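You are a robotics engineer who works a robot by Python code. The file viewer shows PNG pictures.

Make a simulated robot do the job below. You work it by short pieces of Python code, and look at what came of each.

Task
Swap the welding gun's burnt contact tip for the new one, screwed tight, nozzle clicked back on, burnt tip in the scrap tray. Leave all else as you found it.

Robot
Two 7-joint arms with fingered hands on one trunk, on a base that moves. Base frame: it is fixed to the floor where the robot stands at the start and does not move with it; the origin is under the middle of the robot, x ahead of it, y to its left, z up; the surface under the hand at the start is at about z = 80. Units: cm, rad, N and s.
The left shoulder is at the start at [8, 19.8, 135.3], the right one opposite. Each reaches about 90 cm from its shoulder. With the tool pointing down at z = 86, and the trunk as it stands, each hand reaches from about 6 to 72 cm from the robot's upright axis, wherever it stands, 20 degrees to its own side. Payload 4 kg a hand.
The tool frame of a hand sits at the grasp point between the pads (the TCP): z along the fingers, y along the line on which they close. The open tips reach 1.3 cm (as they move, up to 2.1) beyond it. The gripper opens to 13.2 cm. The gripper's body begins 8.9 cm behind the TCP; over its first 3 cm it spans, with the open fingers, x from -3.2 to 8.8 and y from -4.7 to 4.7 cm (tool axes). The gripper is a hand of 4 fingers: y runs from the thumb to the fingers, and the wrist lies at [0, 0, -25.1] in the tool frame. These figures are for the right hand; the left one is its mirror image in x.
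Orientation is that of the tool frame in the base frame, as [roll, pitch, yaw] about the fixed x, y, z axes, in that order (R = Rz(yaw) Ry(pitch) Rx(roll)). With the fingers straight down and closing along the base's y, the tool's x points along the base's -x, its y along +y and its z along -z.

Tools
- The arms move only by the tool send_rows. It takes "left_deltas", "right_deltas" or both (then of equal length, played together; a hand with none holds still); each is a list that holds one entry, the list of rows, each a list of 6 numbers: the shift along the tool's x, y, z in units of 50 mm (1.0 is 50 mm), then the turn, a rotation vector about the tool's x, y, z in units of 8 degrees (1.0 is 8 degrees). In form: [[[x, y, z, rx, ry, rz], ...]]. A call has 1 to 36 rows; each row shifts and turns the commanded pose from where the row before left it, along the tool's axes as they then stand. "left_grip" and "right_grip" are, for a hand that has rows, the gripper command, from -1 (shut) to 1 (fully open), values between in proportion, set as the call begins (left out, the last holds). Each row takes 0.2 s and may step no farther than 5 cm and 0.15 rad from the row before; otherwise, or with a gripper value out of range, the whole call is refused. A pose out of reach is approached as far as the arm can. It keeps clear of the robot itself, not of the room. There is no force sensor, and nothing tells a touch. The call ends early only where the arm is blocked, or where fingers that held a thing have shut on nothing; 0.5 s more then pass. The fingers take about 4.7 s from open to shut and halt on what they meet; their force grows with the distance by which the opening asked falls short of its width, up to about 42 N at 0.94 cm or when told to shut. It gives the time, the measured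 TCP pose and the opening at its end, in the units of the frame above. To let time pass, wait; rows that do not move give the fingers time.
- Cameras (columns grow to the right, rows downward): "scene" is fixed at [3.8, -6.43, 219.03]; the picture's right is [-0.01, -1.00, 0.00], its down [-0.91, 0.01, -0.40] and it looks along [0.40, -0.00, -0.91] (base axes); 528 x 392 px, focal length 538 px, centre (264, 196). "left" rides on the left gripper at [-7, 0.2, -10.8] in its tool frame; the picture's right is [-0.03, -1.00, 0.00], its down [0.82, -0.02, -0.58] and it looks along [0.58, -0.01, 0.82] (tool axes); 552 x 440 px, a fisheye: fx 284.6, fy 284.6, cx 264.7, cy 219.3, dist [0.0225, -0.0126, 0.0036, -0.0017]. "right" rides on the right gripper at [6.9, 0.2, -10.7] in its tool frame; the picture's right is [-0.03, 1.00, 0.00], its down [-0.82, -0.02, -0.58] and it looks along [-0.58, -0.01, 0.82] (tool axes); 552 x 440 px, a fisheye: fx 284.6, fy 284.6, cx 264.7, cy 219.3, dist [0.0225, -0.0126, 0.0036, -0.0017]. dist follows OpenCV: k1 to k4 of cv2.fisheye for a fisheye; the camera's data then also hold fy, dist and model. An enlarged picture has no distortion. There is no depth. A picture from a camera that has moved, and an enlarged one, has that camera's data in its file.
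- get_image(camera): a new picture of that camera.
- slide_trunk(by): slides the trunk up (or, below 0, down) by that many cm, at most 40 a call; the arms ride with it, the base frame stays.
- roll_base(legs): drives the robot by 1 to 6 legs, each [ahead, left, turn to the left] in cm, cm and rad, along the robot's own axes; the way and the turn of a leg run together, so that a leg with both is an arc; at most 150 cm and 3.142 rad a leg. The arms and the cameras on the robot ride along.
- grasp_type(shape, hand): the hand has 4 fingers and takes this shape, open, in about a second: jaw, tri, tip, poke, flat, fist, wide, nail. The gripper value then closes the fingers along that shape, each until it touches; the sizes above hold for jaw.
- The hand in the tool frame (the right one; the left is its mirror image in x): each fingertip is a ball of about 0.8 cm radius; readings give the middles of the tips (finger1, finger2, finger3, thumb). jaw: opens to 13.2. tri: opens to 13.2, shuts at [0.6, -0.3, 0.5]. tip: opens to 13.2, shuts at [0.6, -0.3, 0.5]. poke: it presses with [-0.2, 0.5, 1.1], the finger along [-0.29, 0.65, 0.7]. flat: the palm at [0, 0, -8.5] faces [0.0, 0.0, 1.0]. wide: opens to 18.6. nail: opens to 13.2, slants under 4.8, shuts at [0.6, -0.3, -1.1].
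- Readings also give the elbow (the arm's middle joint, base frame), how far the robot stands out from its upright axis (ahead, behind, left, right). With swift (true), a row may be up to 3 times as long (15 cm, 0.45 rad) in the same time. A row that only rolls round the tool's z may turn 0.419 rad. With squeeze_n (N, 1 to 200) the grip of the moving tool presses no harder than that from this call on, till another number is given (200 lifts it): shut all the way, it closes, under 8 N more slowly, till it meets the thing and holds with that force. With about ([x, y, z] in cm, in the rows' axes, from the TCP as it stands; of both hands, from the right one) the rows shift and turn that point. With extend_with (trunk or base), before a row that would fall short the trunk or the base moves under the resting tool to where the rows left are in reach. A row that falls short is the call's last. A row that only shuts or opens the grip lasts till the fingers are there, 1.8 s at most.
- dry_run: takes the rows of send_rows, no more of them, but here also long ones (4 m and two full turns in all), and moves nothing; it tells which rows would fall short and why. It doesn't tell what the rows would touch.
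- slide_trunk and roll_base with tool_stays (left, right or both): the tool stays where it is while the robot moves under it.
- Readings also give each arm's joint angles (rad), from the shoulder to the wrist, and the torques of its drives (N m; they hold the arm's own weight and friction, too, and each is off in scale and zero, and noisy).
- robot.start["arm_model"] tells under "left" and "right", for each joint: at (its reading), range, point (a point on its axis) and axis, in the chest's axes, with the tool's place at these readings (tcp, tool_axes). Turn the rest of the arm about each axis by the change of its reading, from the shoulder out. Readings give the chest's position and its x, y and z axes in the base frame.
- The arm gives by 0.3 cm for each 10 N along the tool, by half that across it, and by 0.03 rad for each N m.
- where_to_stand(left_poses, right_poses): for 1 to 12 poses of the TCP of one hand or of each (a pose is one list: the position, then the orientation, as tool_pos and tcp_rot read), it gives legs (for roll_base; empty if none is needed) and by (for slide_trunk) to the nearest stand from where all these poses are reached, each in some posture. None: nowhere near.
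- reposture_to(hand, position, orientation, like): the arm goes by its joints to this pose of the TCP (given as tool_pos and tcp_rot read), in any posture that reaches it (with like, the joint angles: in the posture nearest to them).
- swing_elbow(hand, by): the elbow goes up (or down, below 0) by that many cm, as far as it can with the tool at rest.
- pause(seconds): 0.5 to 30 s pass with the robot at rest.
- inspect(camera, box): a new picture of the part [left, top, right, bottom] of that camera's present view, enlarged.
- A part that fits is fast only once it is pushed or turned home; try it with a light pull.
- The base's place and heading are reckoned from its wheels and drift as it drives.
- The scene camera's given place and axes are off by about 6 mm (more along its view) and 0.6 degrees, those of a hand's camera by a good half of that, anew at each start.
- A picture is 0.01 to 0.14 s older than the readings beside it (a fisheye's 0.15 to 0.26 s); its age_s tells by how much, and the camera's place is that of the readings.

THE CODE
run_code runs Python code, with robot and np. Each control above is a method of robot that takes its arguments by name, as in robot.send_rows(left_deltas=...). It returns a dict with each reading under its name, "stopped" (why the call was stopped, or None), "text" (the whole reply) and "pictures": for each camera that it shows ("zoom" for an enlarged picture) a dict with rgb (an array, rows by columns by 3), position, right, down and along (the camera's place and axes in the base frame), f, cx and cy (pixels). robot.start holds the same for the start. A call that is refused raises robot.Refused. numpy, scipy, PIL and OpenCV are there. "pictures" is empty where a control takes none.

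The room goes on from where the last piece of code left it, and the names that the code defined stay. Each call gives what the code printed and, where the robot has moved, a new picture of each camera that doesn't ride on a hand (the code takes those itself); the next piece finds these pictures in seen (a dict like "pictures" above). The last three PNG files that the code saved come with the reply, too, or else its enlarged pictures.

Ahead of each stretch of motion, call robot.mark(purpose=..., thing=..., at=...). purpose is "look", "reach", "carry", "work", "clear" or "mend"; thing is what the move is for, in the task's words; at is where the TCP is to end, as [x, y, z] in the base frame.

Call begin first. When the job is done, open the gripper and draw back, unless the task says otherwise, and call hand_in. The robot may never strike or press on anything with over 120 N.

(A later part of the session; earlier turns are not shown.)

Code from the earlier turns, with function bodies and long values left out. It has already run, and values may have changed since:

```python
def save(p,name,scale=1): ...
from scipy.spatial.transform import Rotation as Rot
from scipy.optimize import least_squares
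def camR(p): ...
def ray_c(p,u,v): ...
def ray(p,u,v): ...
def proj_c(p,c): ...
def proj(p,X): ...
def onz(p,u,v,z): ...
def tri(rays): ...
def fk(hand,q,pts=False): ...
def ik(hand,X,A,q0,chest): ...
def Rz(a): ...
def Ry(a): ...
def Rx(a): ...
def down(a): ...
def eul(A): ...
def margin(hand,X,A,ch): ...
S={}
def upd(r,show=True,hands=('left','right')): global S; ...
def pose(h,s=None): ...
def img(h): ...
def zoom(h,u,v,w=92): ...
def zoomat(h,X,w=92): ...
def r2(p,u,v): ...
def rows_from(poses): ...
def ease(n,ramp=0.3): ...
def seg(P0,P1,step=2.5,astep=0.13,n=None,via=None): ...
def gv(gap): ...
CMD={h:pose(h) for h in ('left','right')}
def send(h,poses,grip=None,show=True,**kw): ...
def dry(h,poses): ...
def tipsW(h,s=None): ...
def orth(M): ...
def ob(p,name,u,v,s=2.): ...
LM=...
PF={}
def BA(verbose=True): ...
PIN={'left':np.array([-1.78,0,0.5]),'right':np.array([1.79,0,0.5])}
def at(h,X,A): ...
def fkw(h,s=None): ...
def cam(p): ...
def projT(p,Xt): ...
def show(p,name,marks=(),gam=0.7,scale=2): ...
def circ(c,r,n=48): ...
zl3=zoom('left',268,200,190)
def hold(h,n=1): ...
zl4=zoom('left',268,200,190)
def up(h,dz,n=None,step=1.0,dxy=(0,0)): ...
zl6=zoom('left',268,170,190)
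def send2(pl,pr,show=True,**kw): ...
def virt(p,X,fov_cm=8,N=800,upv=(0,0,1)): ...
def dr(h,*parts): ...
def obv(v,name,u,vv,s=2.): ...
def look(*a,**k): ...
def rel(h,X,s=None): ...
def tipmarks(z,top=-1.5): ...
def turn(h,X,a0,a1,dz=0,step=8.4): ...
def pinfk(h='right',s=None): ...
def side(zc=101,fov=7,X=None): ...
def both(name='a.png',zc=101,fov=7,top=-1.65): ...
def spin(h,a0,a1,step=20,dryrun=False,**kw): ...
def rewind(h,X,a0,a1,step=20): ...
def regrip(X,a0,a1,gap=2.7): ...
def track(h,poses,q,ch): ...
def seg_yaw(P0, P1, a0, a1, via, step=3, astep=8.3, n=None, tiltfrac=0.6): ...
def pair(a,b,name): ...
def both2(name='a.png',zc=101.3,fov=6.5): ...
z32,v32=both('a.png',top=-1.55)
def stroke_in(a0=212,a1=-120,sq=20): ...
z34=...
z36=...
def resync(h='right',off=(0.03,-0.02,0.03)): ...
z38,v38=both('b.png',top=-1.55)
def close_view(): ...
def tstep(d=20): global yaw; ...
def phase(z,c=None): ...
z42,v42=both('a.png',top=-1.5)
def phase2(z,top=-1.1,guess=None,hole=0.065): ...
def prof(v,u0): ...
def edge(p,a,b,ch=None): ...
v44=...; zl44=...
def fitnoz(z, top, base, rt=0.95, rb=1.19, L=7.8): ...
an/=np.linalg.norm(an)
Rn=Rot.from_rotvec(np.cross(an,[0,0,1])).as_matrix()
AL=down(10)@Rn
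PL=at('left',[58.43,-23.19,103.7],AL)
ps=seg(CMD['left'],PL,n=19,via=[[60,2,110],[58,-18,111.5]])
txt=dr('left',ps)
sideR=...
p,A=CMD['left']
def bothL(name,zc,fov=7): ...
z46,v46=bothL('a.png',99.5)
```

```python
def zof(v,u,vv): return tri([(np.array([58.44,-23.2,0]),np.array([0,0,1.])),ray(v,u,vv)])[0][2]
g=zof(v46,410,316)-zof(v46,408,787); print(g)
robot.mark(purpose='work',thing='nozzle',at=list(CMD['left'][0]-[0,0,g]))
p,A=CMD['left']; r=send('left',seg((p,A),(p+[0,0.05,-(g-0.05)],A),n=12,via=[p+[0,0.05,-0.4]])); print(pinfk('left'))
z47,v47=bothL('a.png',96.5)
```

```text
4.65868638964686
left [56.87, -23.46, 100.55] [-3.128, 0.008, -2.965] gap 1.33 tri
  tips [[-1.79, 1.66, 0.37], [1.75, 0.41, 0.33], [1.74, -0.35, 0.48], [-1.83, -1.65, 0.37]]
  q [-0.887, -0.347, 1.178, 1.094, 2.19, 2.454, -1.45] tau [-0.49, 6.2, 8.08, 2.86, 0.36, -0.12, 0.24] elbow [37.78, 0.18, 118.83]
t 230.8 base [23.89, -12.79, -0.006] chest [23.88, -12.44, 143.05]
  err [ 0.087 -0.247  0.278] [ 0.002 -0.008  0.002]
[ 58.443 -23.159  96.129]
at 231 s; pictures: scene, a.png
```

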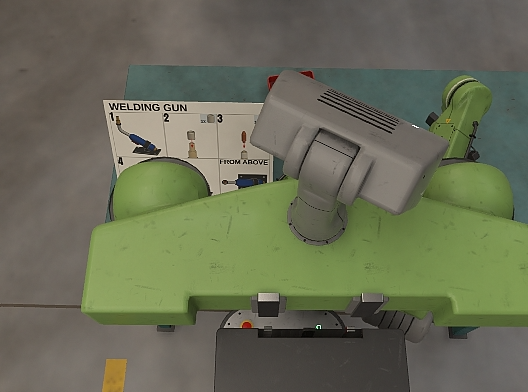

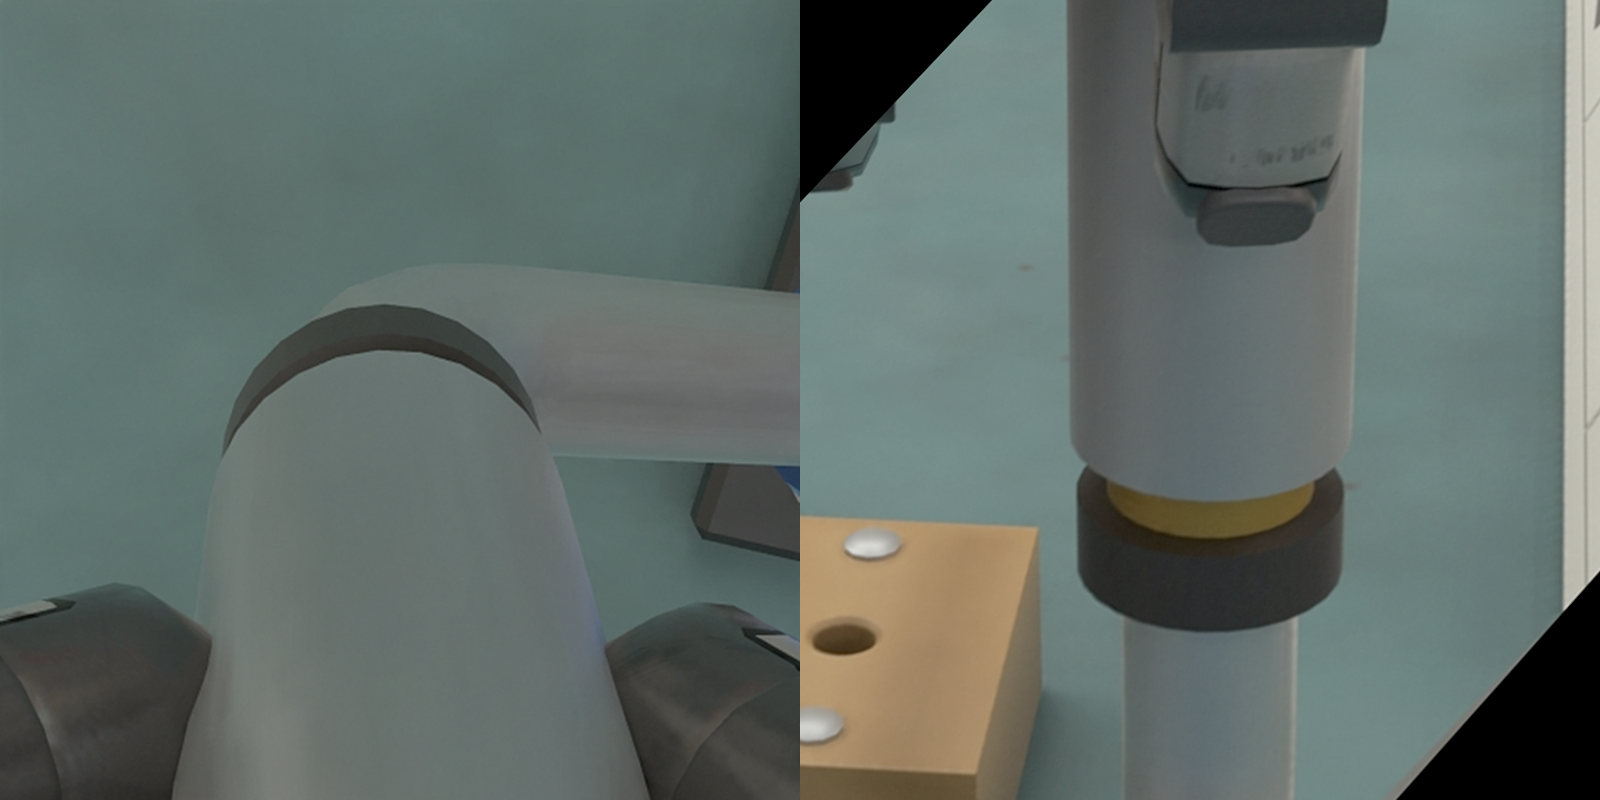

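```python
robot.mark(purpose='work',thing='nozzle',at=list(CMD['left'][0]-[0,0,0.55]))
r=send('left',up('left',-0.55,n=4)); print(pinfk('left'))
z48,v48=bothL('a.png',96.5)
```

```text
left [56.89, -23.45, 100.48] [-3.126, 0.014, -2.962] gap 1.34 tri
  tips [[-1.85, 1.66, 0.39], [1.75, 0.41, 0.33], [1.74, -0.35, 0.48], [-1.83, -1.65, 0.37]]
  q [-0.887, -0.344, 1.168, 1.098, 2.194, 2.443, -1.442] tau [0.41, 3.51, 5.78, 1.5, 0.51, -0.24, 0.2] elbow [37.88, 0.13, 118.29]
t 231.7 base [23.89, -12.79, -0.006] chest [24.05, -12.44, 143.0]
  err [ 0.107 -0.237  0.758] [ 0.001 -0.014  0.005]
[ 58.586 -23.149  95.878]
at 232 s; pictures: scene, a.png
```

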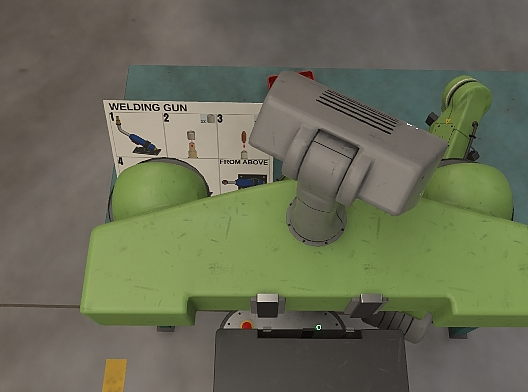

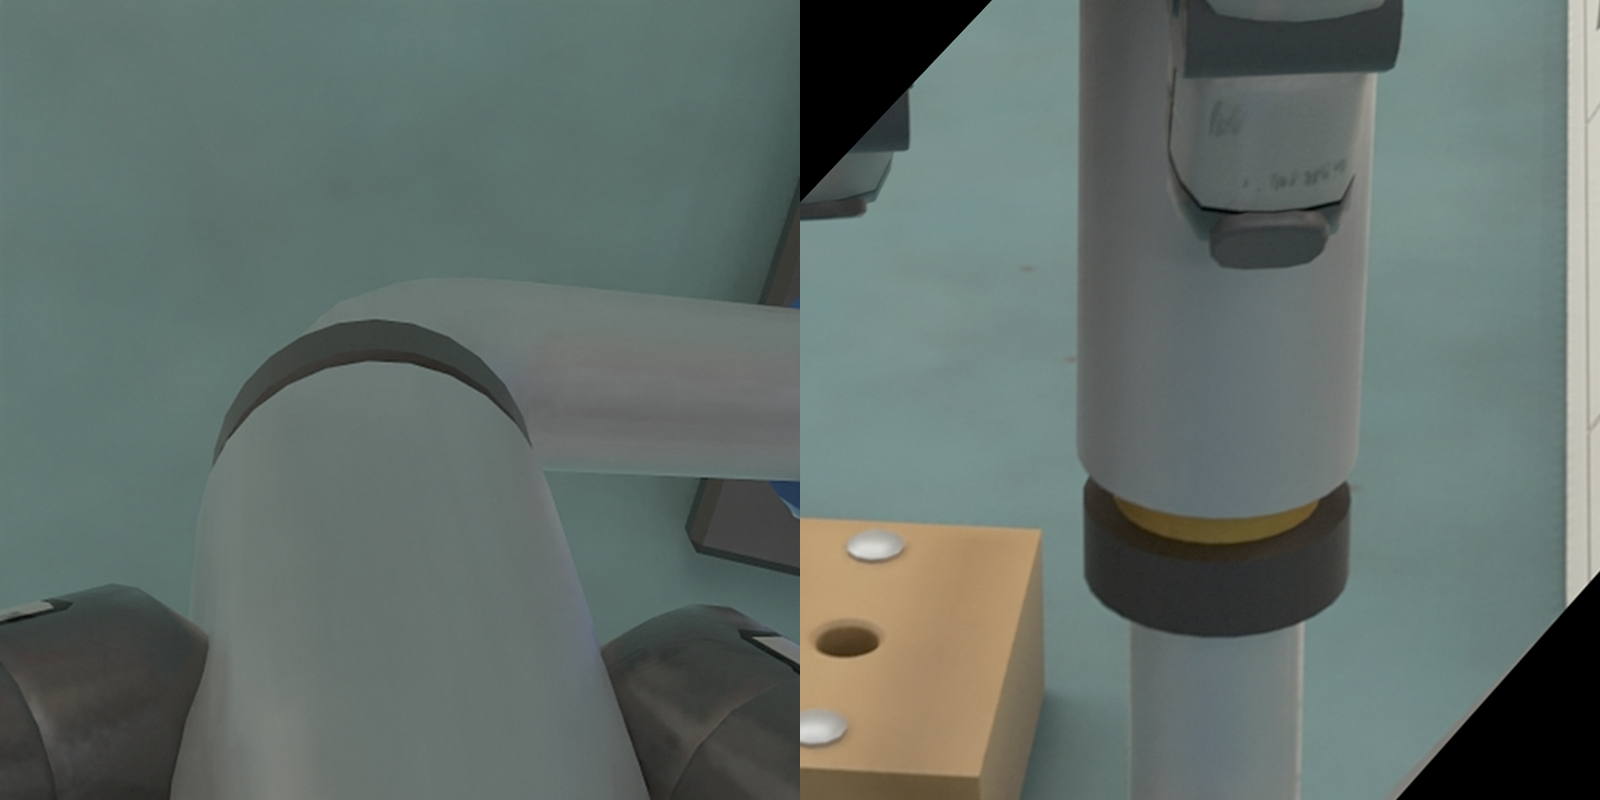

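```python
robot.mark(purpose='work',thing='nozzle',at=list(CMD['left'][0]-[0.15,0,0.55]))
r=send('left',up('left',-0.55,n=4,dxy=(-0.17,0.05))); print(pinfk('left'))
z49,v49=bothL('a.png',96.5)
```

```text
left [56.76, -23.44, 99.84] [-3.126, 0.018, -2.963] gap 1.38 tri
  tips [[-1.85, 1.66, 0.39], [1.75, 0.41, 0.33], [1.74, -0.35, 0.48], [-1.89, -1.53, 0.39]]
  q [-0.888, -0.344, 1.148, 1.108, 2.208, 2.424, -1.428] tau [0.0, 2.84, 4.78, 1.45, 0.47, -0.28, 0.19] elbow [37.54, 0.52, 118.05]
t 232.9 base [23.89, -12.79, -0.006] chest [24.02, -12.48, 143.0]
  err [ 0.147 -0.277  0.668] [ 0.002 -0.018  0.004]
[ 58.484 -23.086  95.285]
at 233 s; pictures: scene, a.png
```

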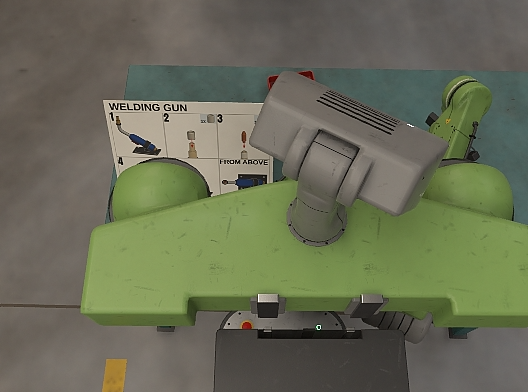

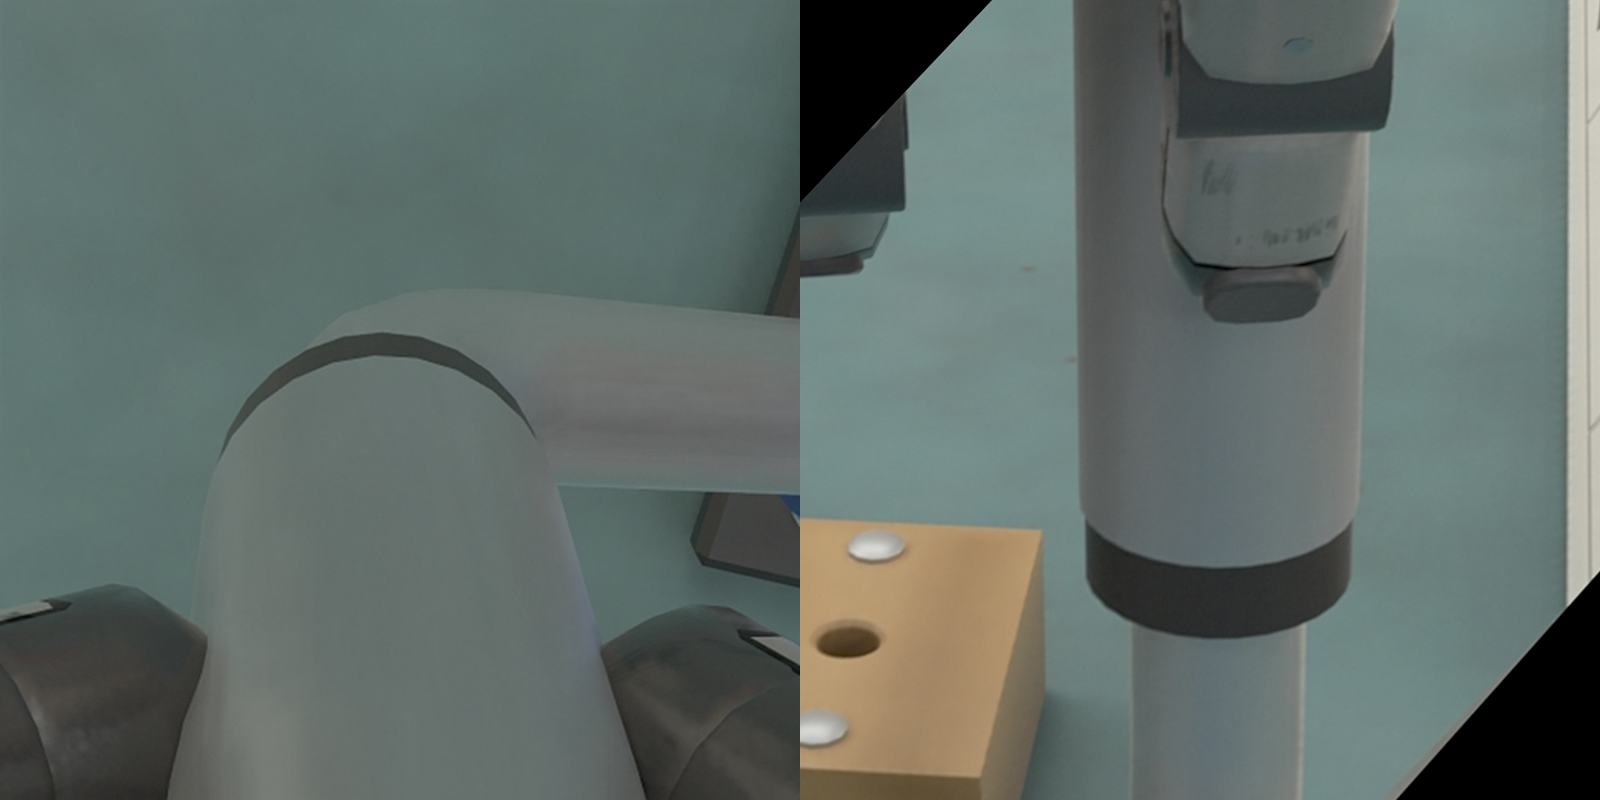

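```python
robot.mark(purpose='work',thing='nozzle',at=list(CMD['left'][0]+[0.15,0,1.05]))
r=send('left',up('left',1.05,n=5,dxy=(0.17,-0.05))); print(pinfk('left'))
z50,v50=bothL('a.png',96.5)
```

```text
left [56.77, -23.5, 100.09] [-3.133, 0.002, -2.966] gap 1.35 tri
  tips [[-1.81, 1.66, 0.37], [1.75, 0.41, 0.33], [1.74, -0.35, 0.48], [-1.91, -1.56, 0.37]]
  q [-0.885, -0.346, 1.166, 1.093, 2.199, 2.447, -1.447] tau [0.76, 9.73, 11.7, 5.94, 0.09, -0.4, 0.31] elbow [37.63, 0.26, 118.39]
t 234.2 base [23.89, -12.79, -0.006] chest [24.13, -12.57, 142.99]
  err [-0.013 -0.287 -0.132] [ 0.006 -0.001  0.001]
[ 58.266 -22.986  95.526]
at 234 s; pictures: scene, a.png
```

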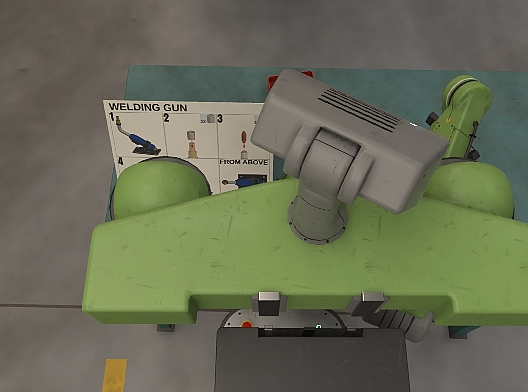

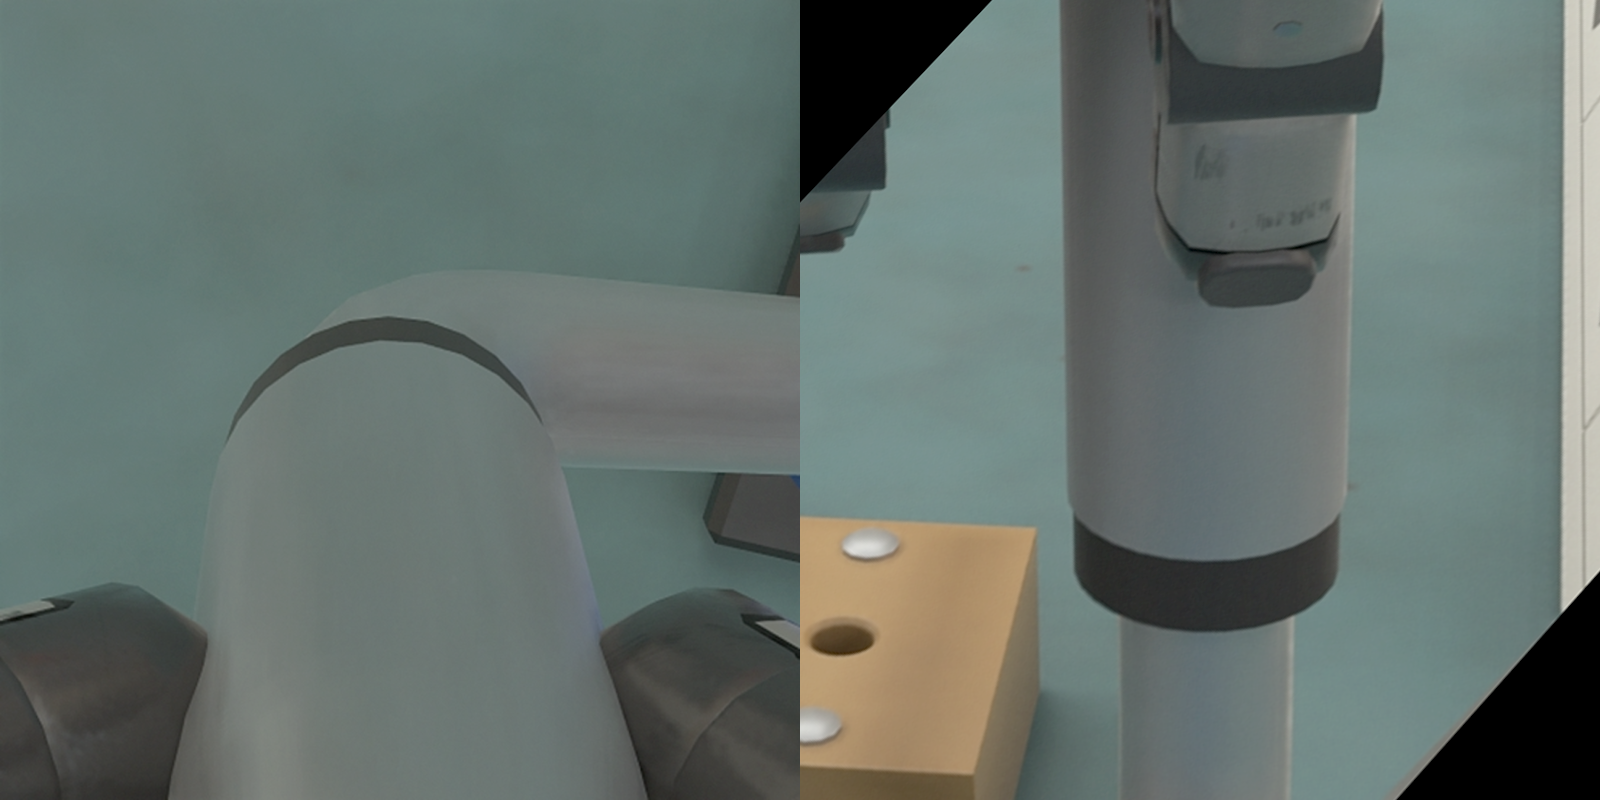

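```python
r=send('left',up('left',0.25,n=3)); print(pinfk('left'))
z51,v51=bothL('a.png',96.5)
```

```text
left [56.74, -23.51, 99.93] [-3.133, -0.001, -2.966] gap 1.34 tri
  tips [[-1.81, 1.66, 0.37], [1.75, 0.41, 0.33], [1.74, -0.35, 0.48], [-1.91, -1.56, 0.37]]
  q [-0.883, -0.346, 1.169, 1.091, 2.199, 2.454, -1.452] tau [0.88, 10.89, 14.39, 6.92, -0.11, -0.21, 0.26] elbow [37.63, 0.26, 118.39]
t 234.9 base [23.89, -12.8, -0.006] chest [24.08, -12.6, 143.0]
  err [-0.043 -0.297 -0.542] [0.005 0.002 0.001]
[ 58.179 -22.984  95.601]
at 235 s; pictures: scene, a.png
```

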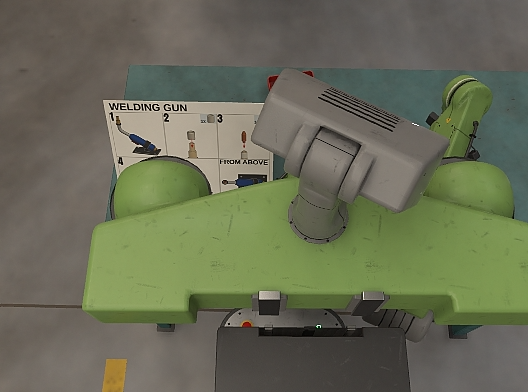

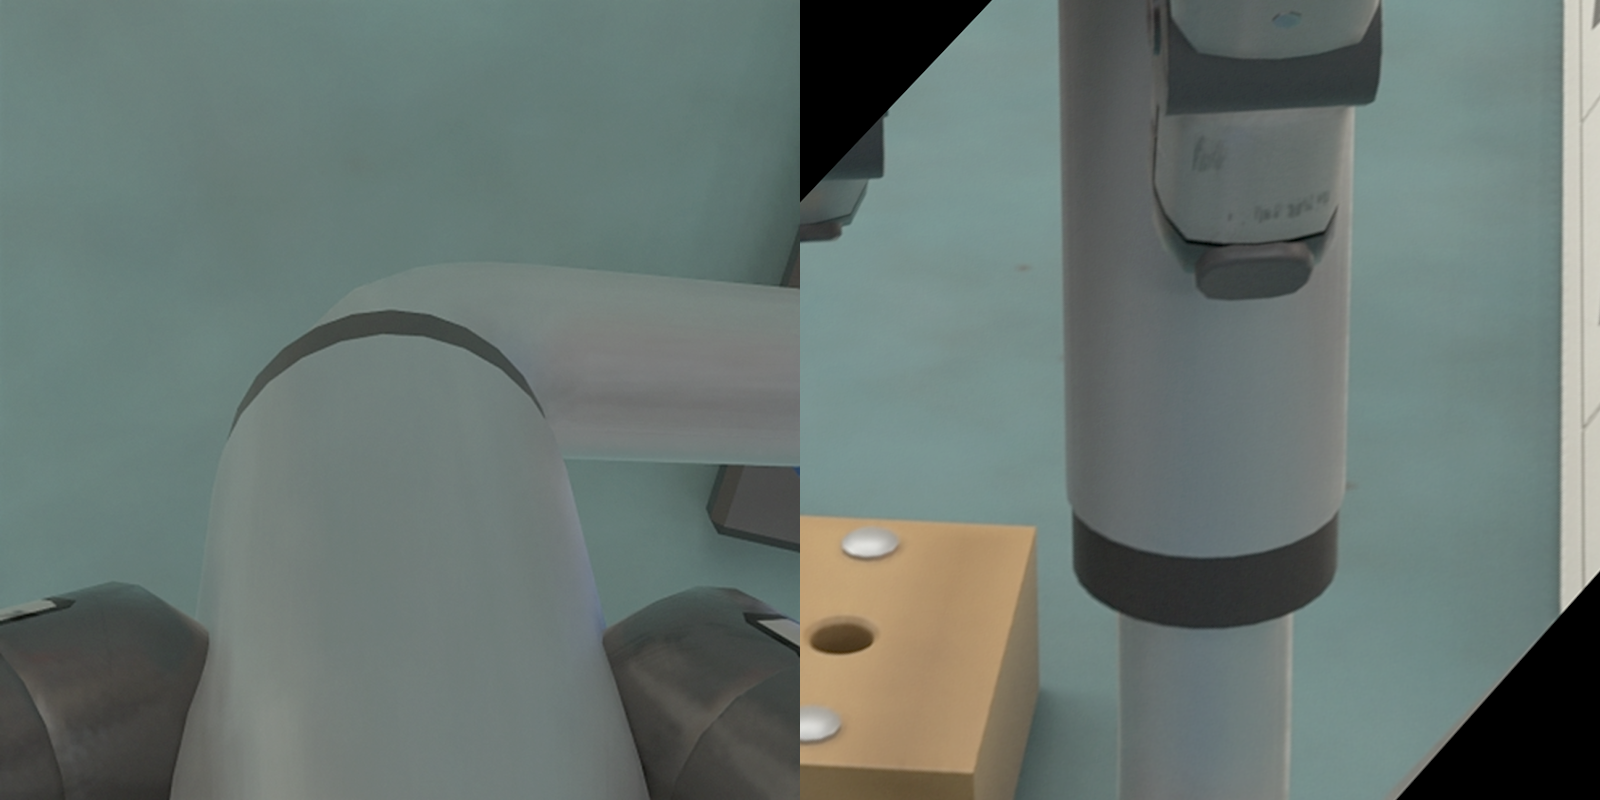

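```python
PE=(np.array([59,-6,108.]),down(45))
robot.mark(purpose='clear',thing='nozzle',at=list(PE[0]))
r=send('left',hold('left'),grip=gv(5.0),show=False); print(S['left_finger_gap'],S['left_fingertips'])
t0=CMD['left'][0]
ps=seg(CMD['left'],PE,n=17,via=[t0+[0,0,6],t0+[0,0,8],t0+[0,2,8.5]])
print(np.array([p for p,_ in ps]).round(1).tolist()); txt=dr('left',ps); print(txt)
if txt.startswith('every') and S['left_finger_gap']>3.5:
    r=send('left',ps,grip=1)
    v52=sideR(99,11); v53=look('left',[58.44,-23.2,100],10); pair(show(v53,None,scale=1),show(v52,None,scale=1),'a.png')
    show(img('left'),'b.png')
    pr=img('right'); print(proj(cam(pr),[98,-16,81])); show(pr,'c.png')
```

```text
5.05 [[-1.81, 3.33, 0.55], [1.77, 3.25, 0.52], [1.81, -3.25, 0.47], [-1.8, -3.29, 0.57]]
[[56.8, -23.2, 100.5], [56.8, -23.2, 100.7], [56.8, -23.2, 101.2], [56.8, -23.2, 102.2], [56.8, -23.2, 103.6], [56.8, -23.0, 105.3], [56.9, -22.2, 107.1], [57.0, -20.5, 108.0], [57.3, -18.6, 108.3], [57.5, -16.6, 108.4], [57.8, -14.7, 108.4], [58.0, -12.7, 108.4], [58.3, -10.8, 108.3], [58.6, -9.1, 108.2], [58.8, -7.7, 108.1], [58.9, -6.8, 108.0], [59.0, -6.2, 108.0], [59.0, -6.0, 108.0]]
every row is in reach
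left [58.93, -6.23, 108.01] [3.138, 0.0, -2.358] gap 13.2 tri
  tips [[-1.86, 7.37, 0.55], [1.84, 7.39, 0.65], [1.81, -7.38, 0.55], [-1.88, -7.45, 0.59]]
  q [-0.459, -0.88, 1.642, 1.286, 1.881, 2.82, -1.581] tau [0.54, 4.47, 10.82, 4.95, 0.07, -0.26, 0.23] elbow [33.01, 6.71, 122.5]
t 240.6 base [23.89, -12.79, -0.006] chest [24.04, -12.51, 142.72]
  err [-0.07 -0.23  0.01] [ 0.003  0.003 -0.002]
[286.669 338.199]
at 241 s; pictures: scene, a.png, b.png, c.png
```

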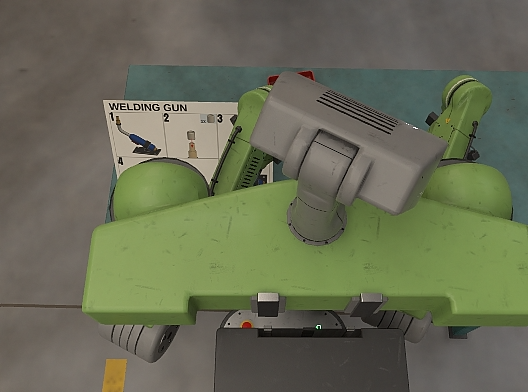

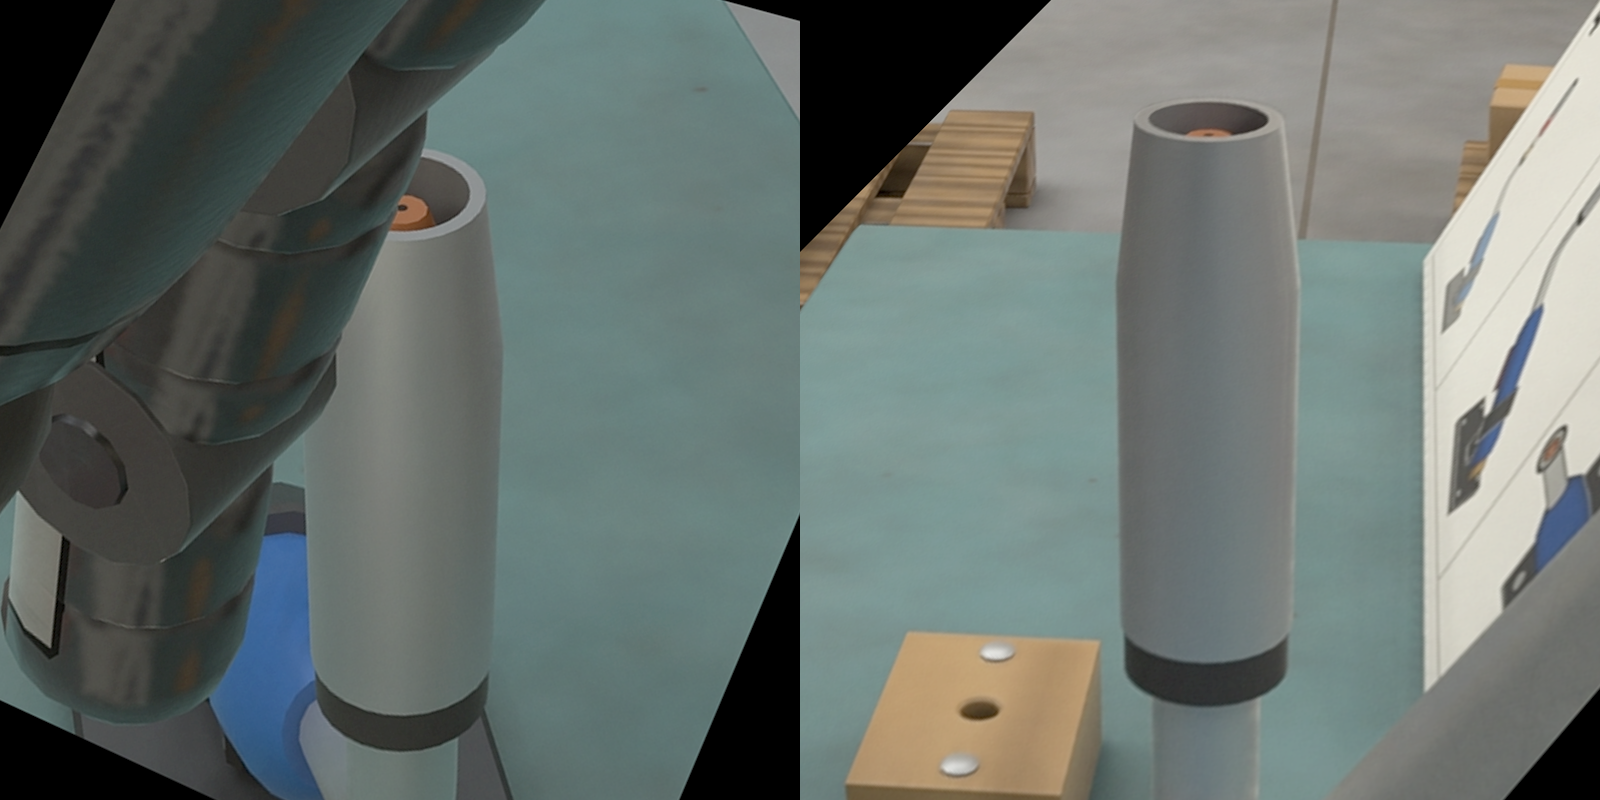

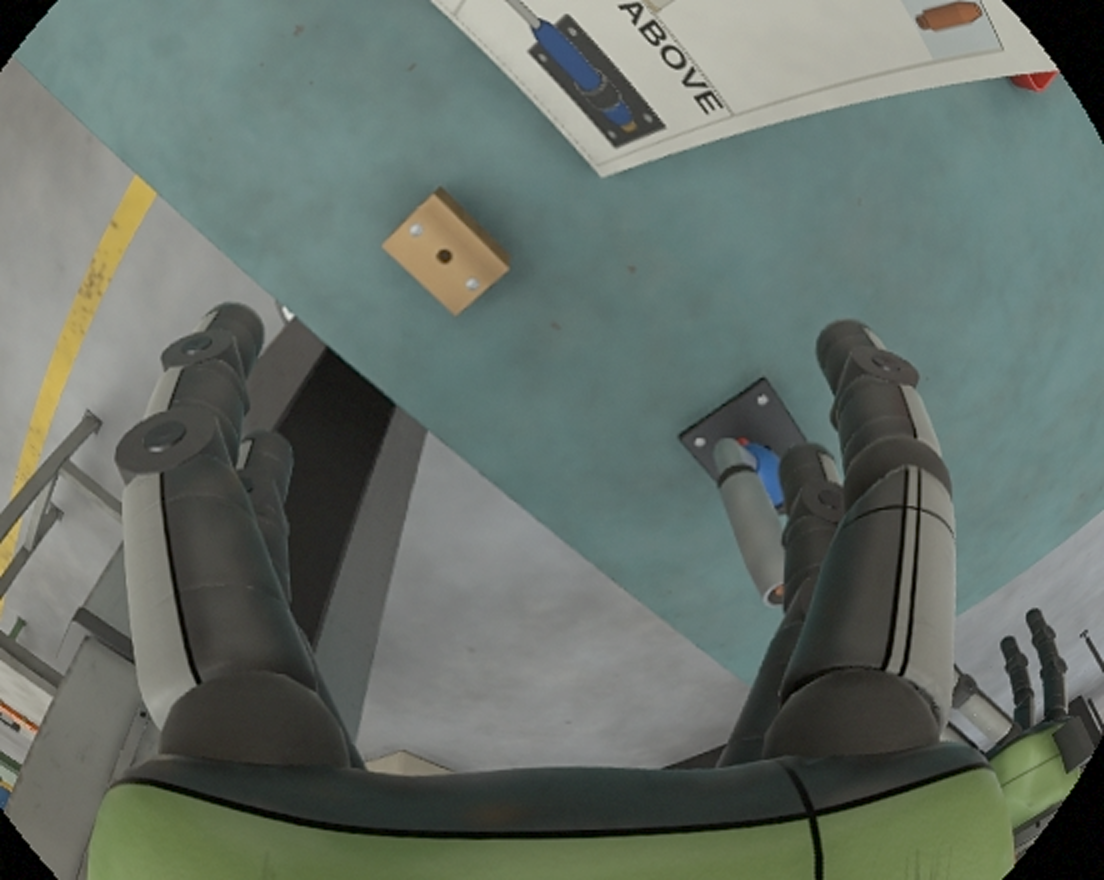

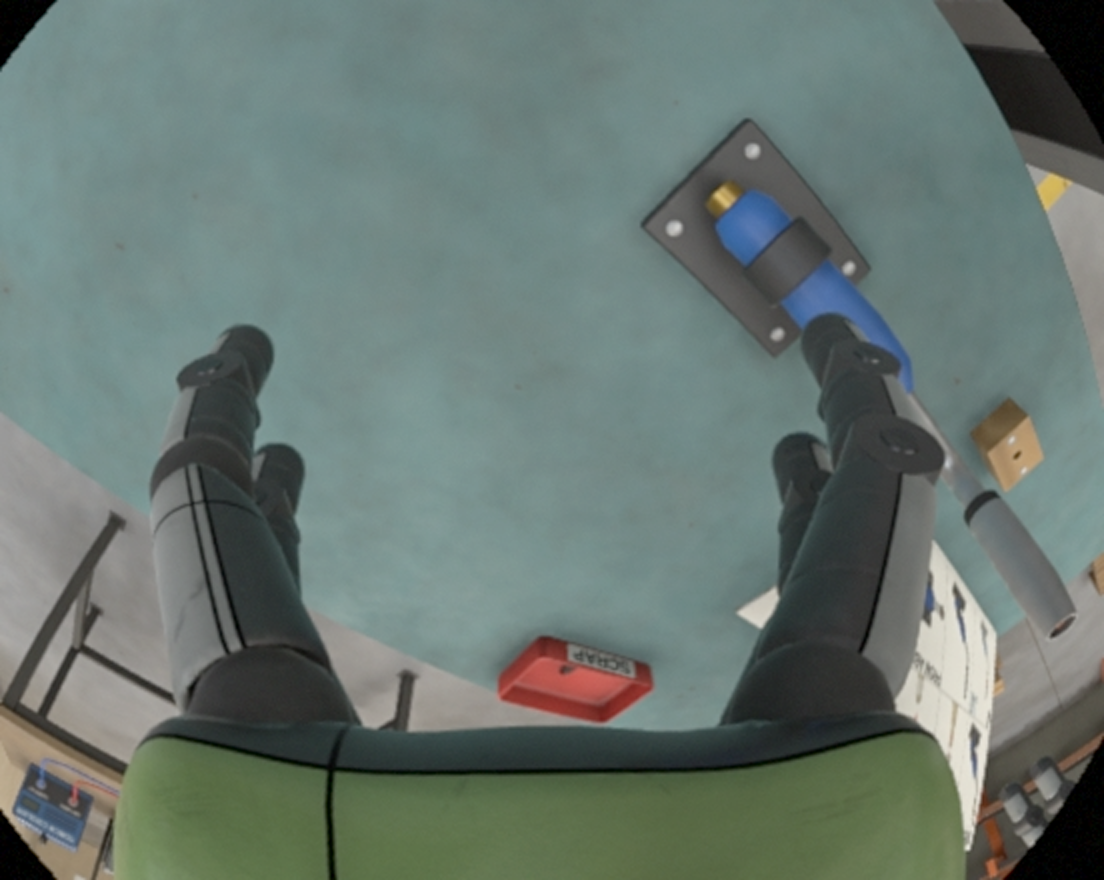

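Request:
hand_in()

```text
Handed in.
```

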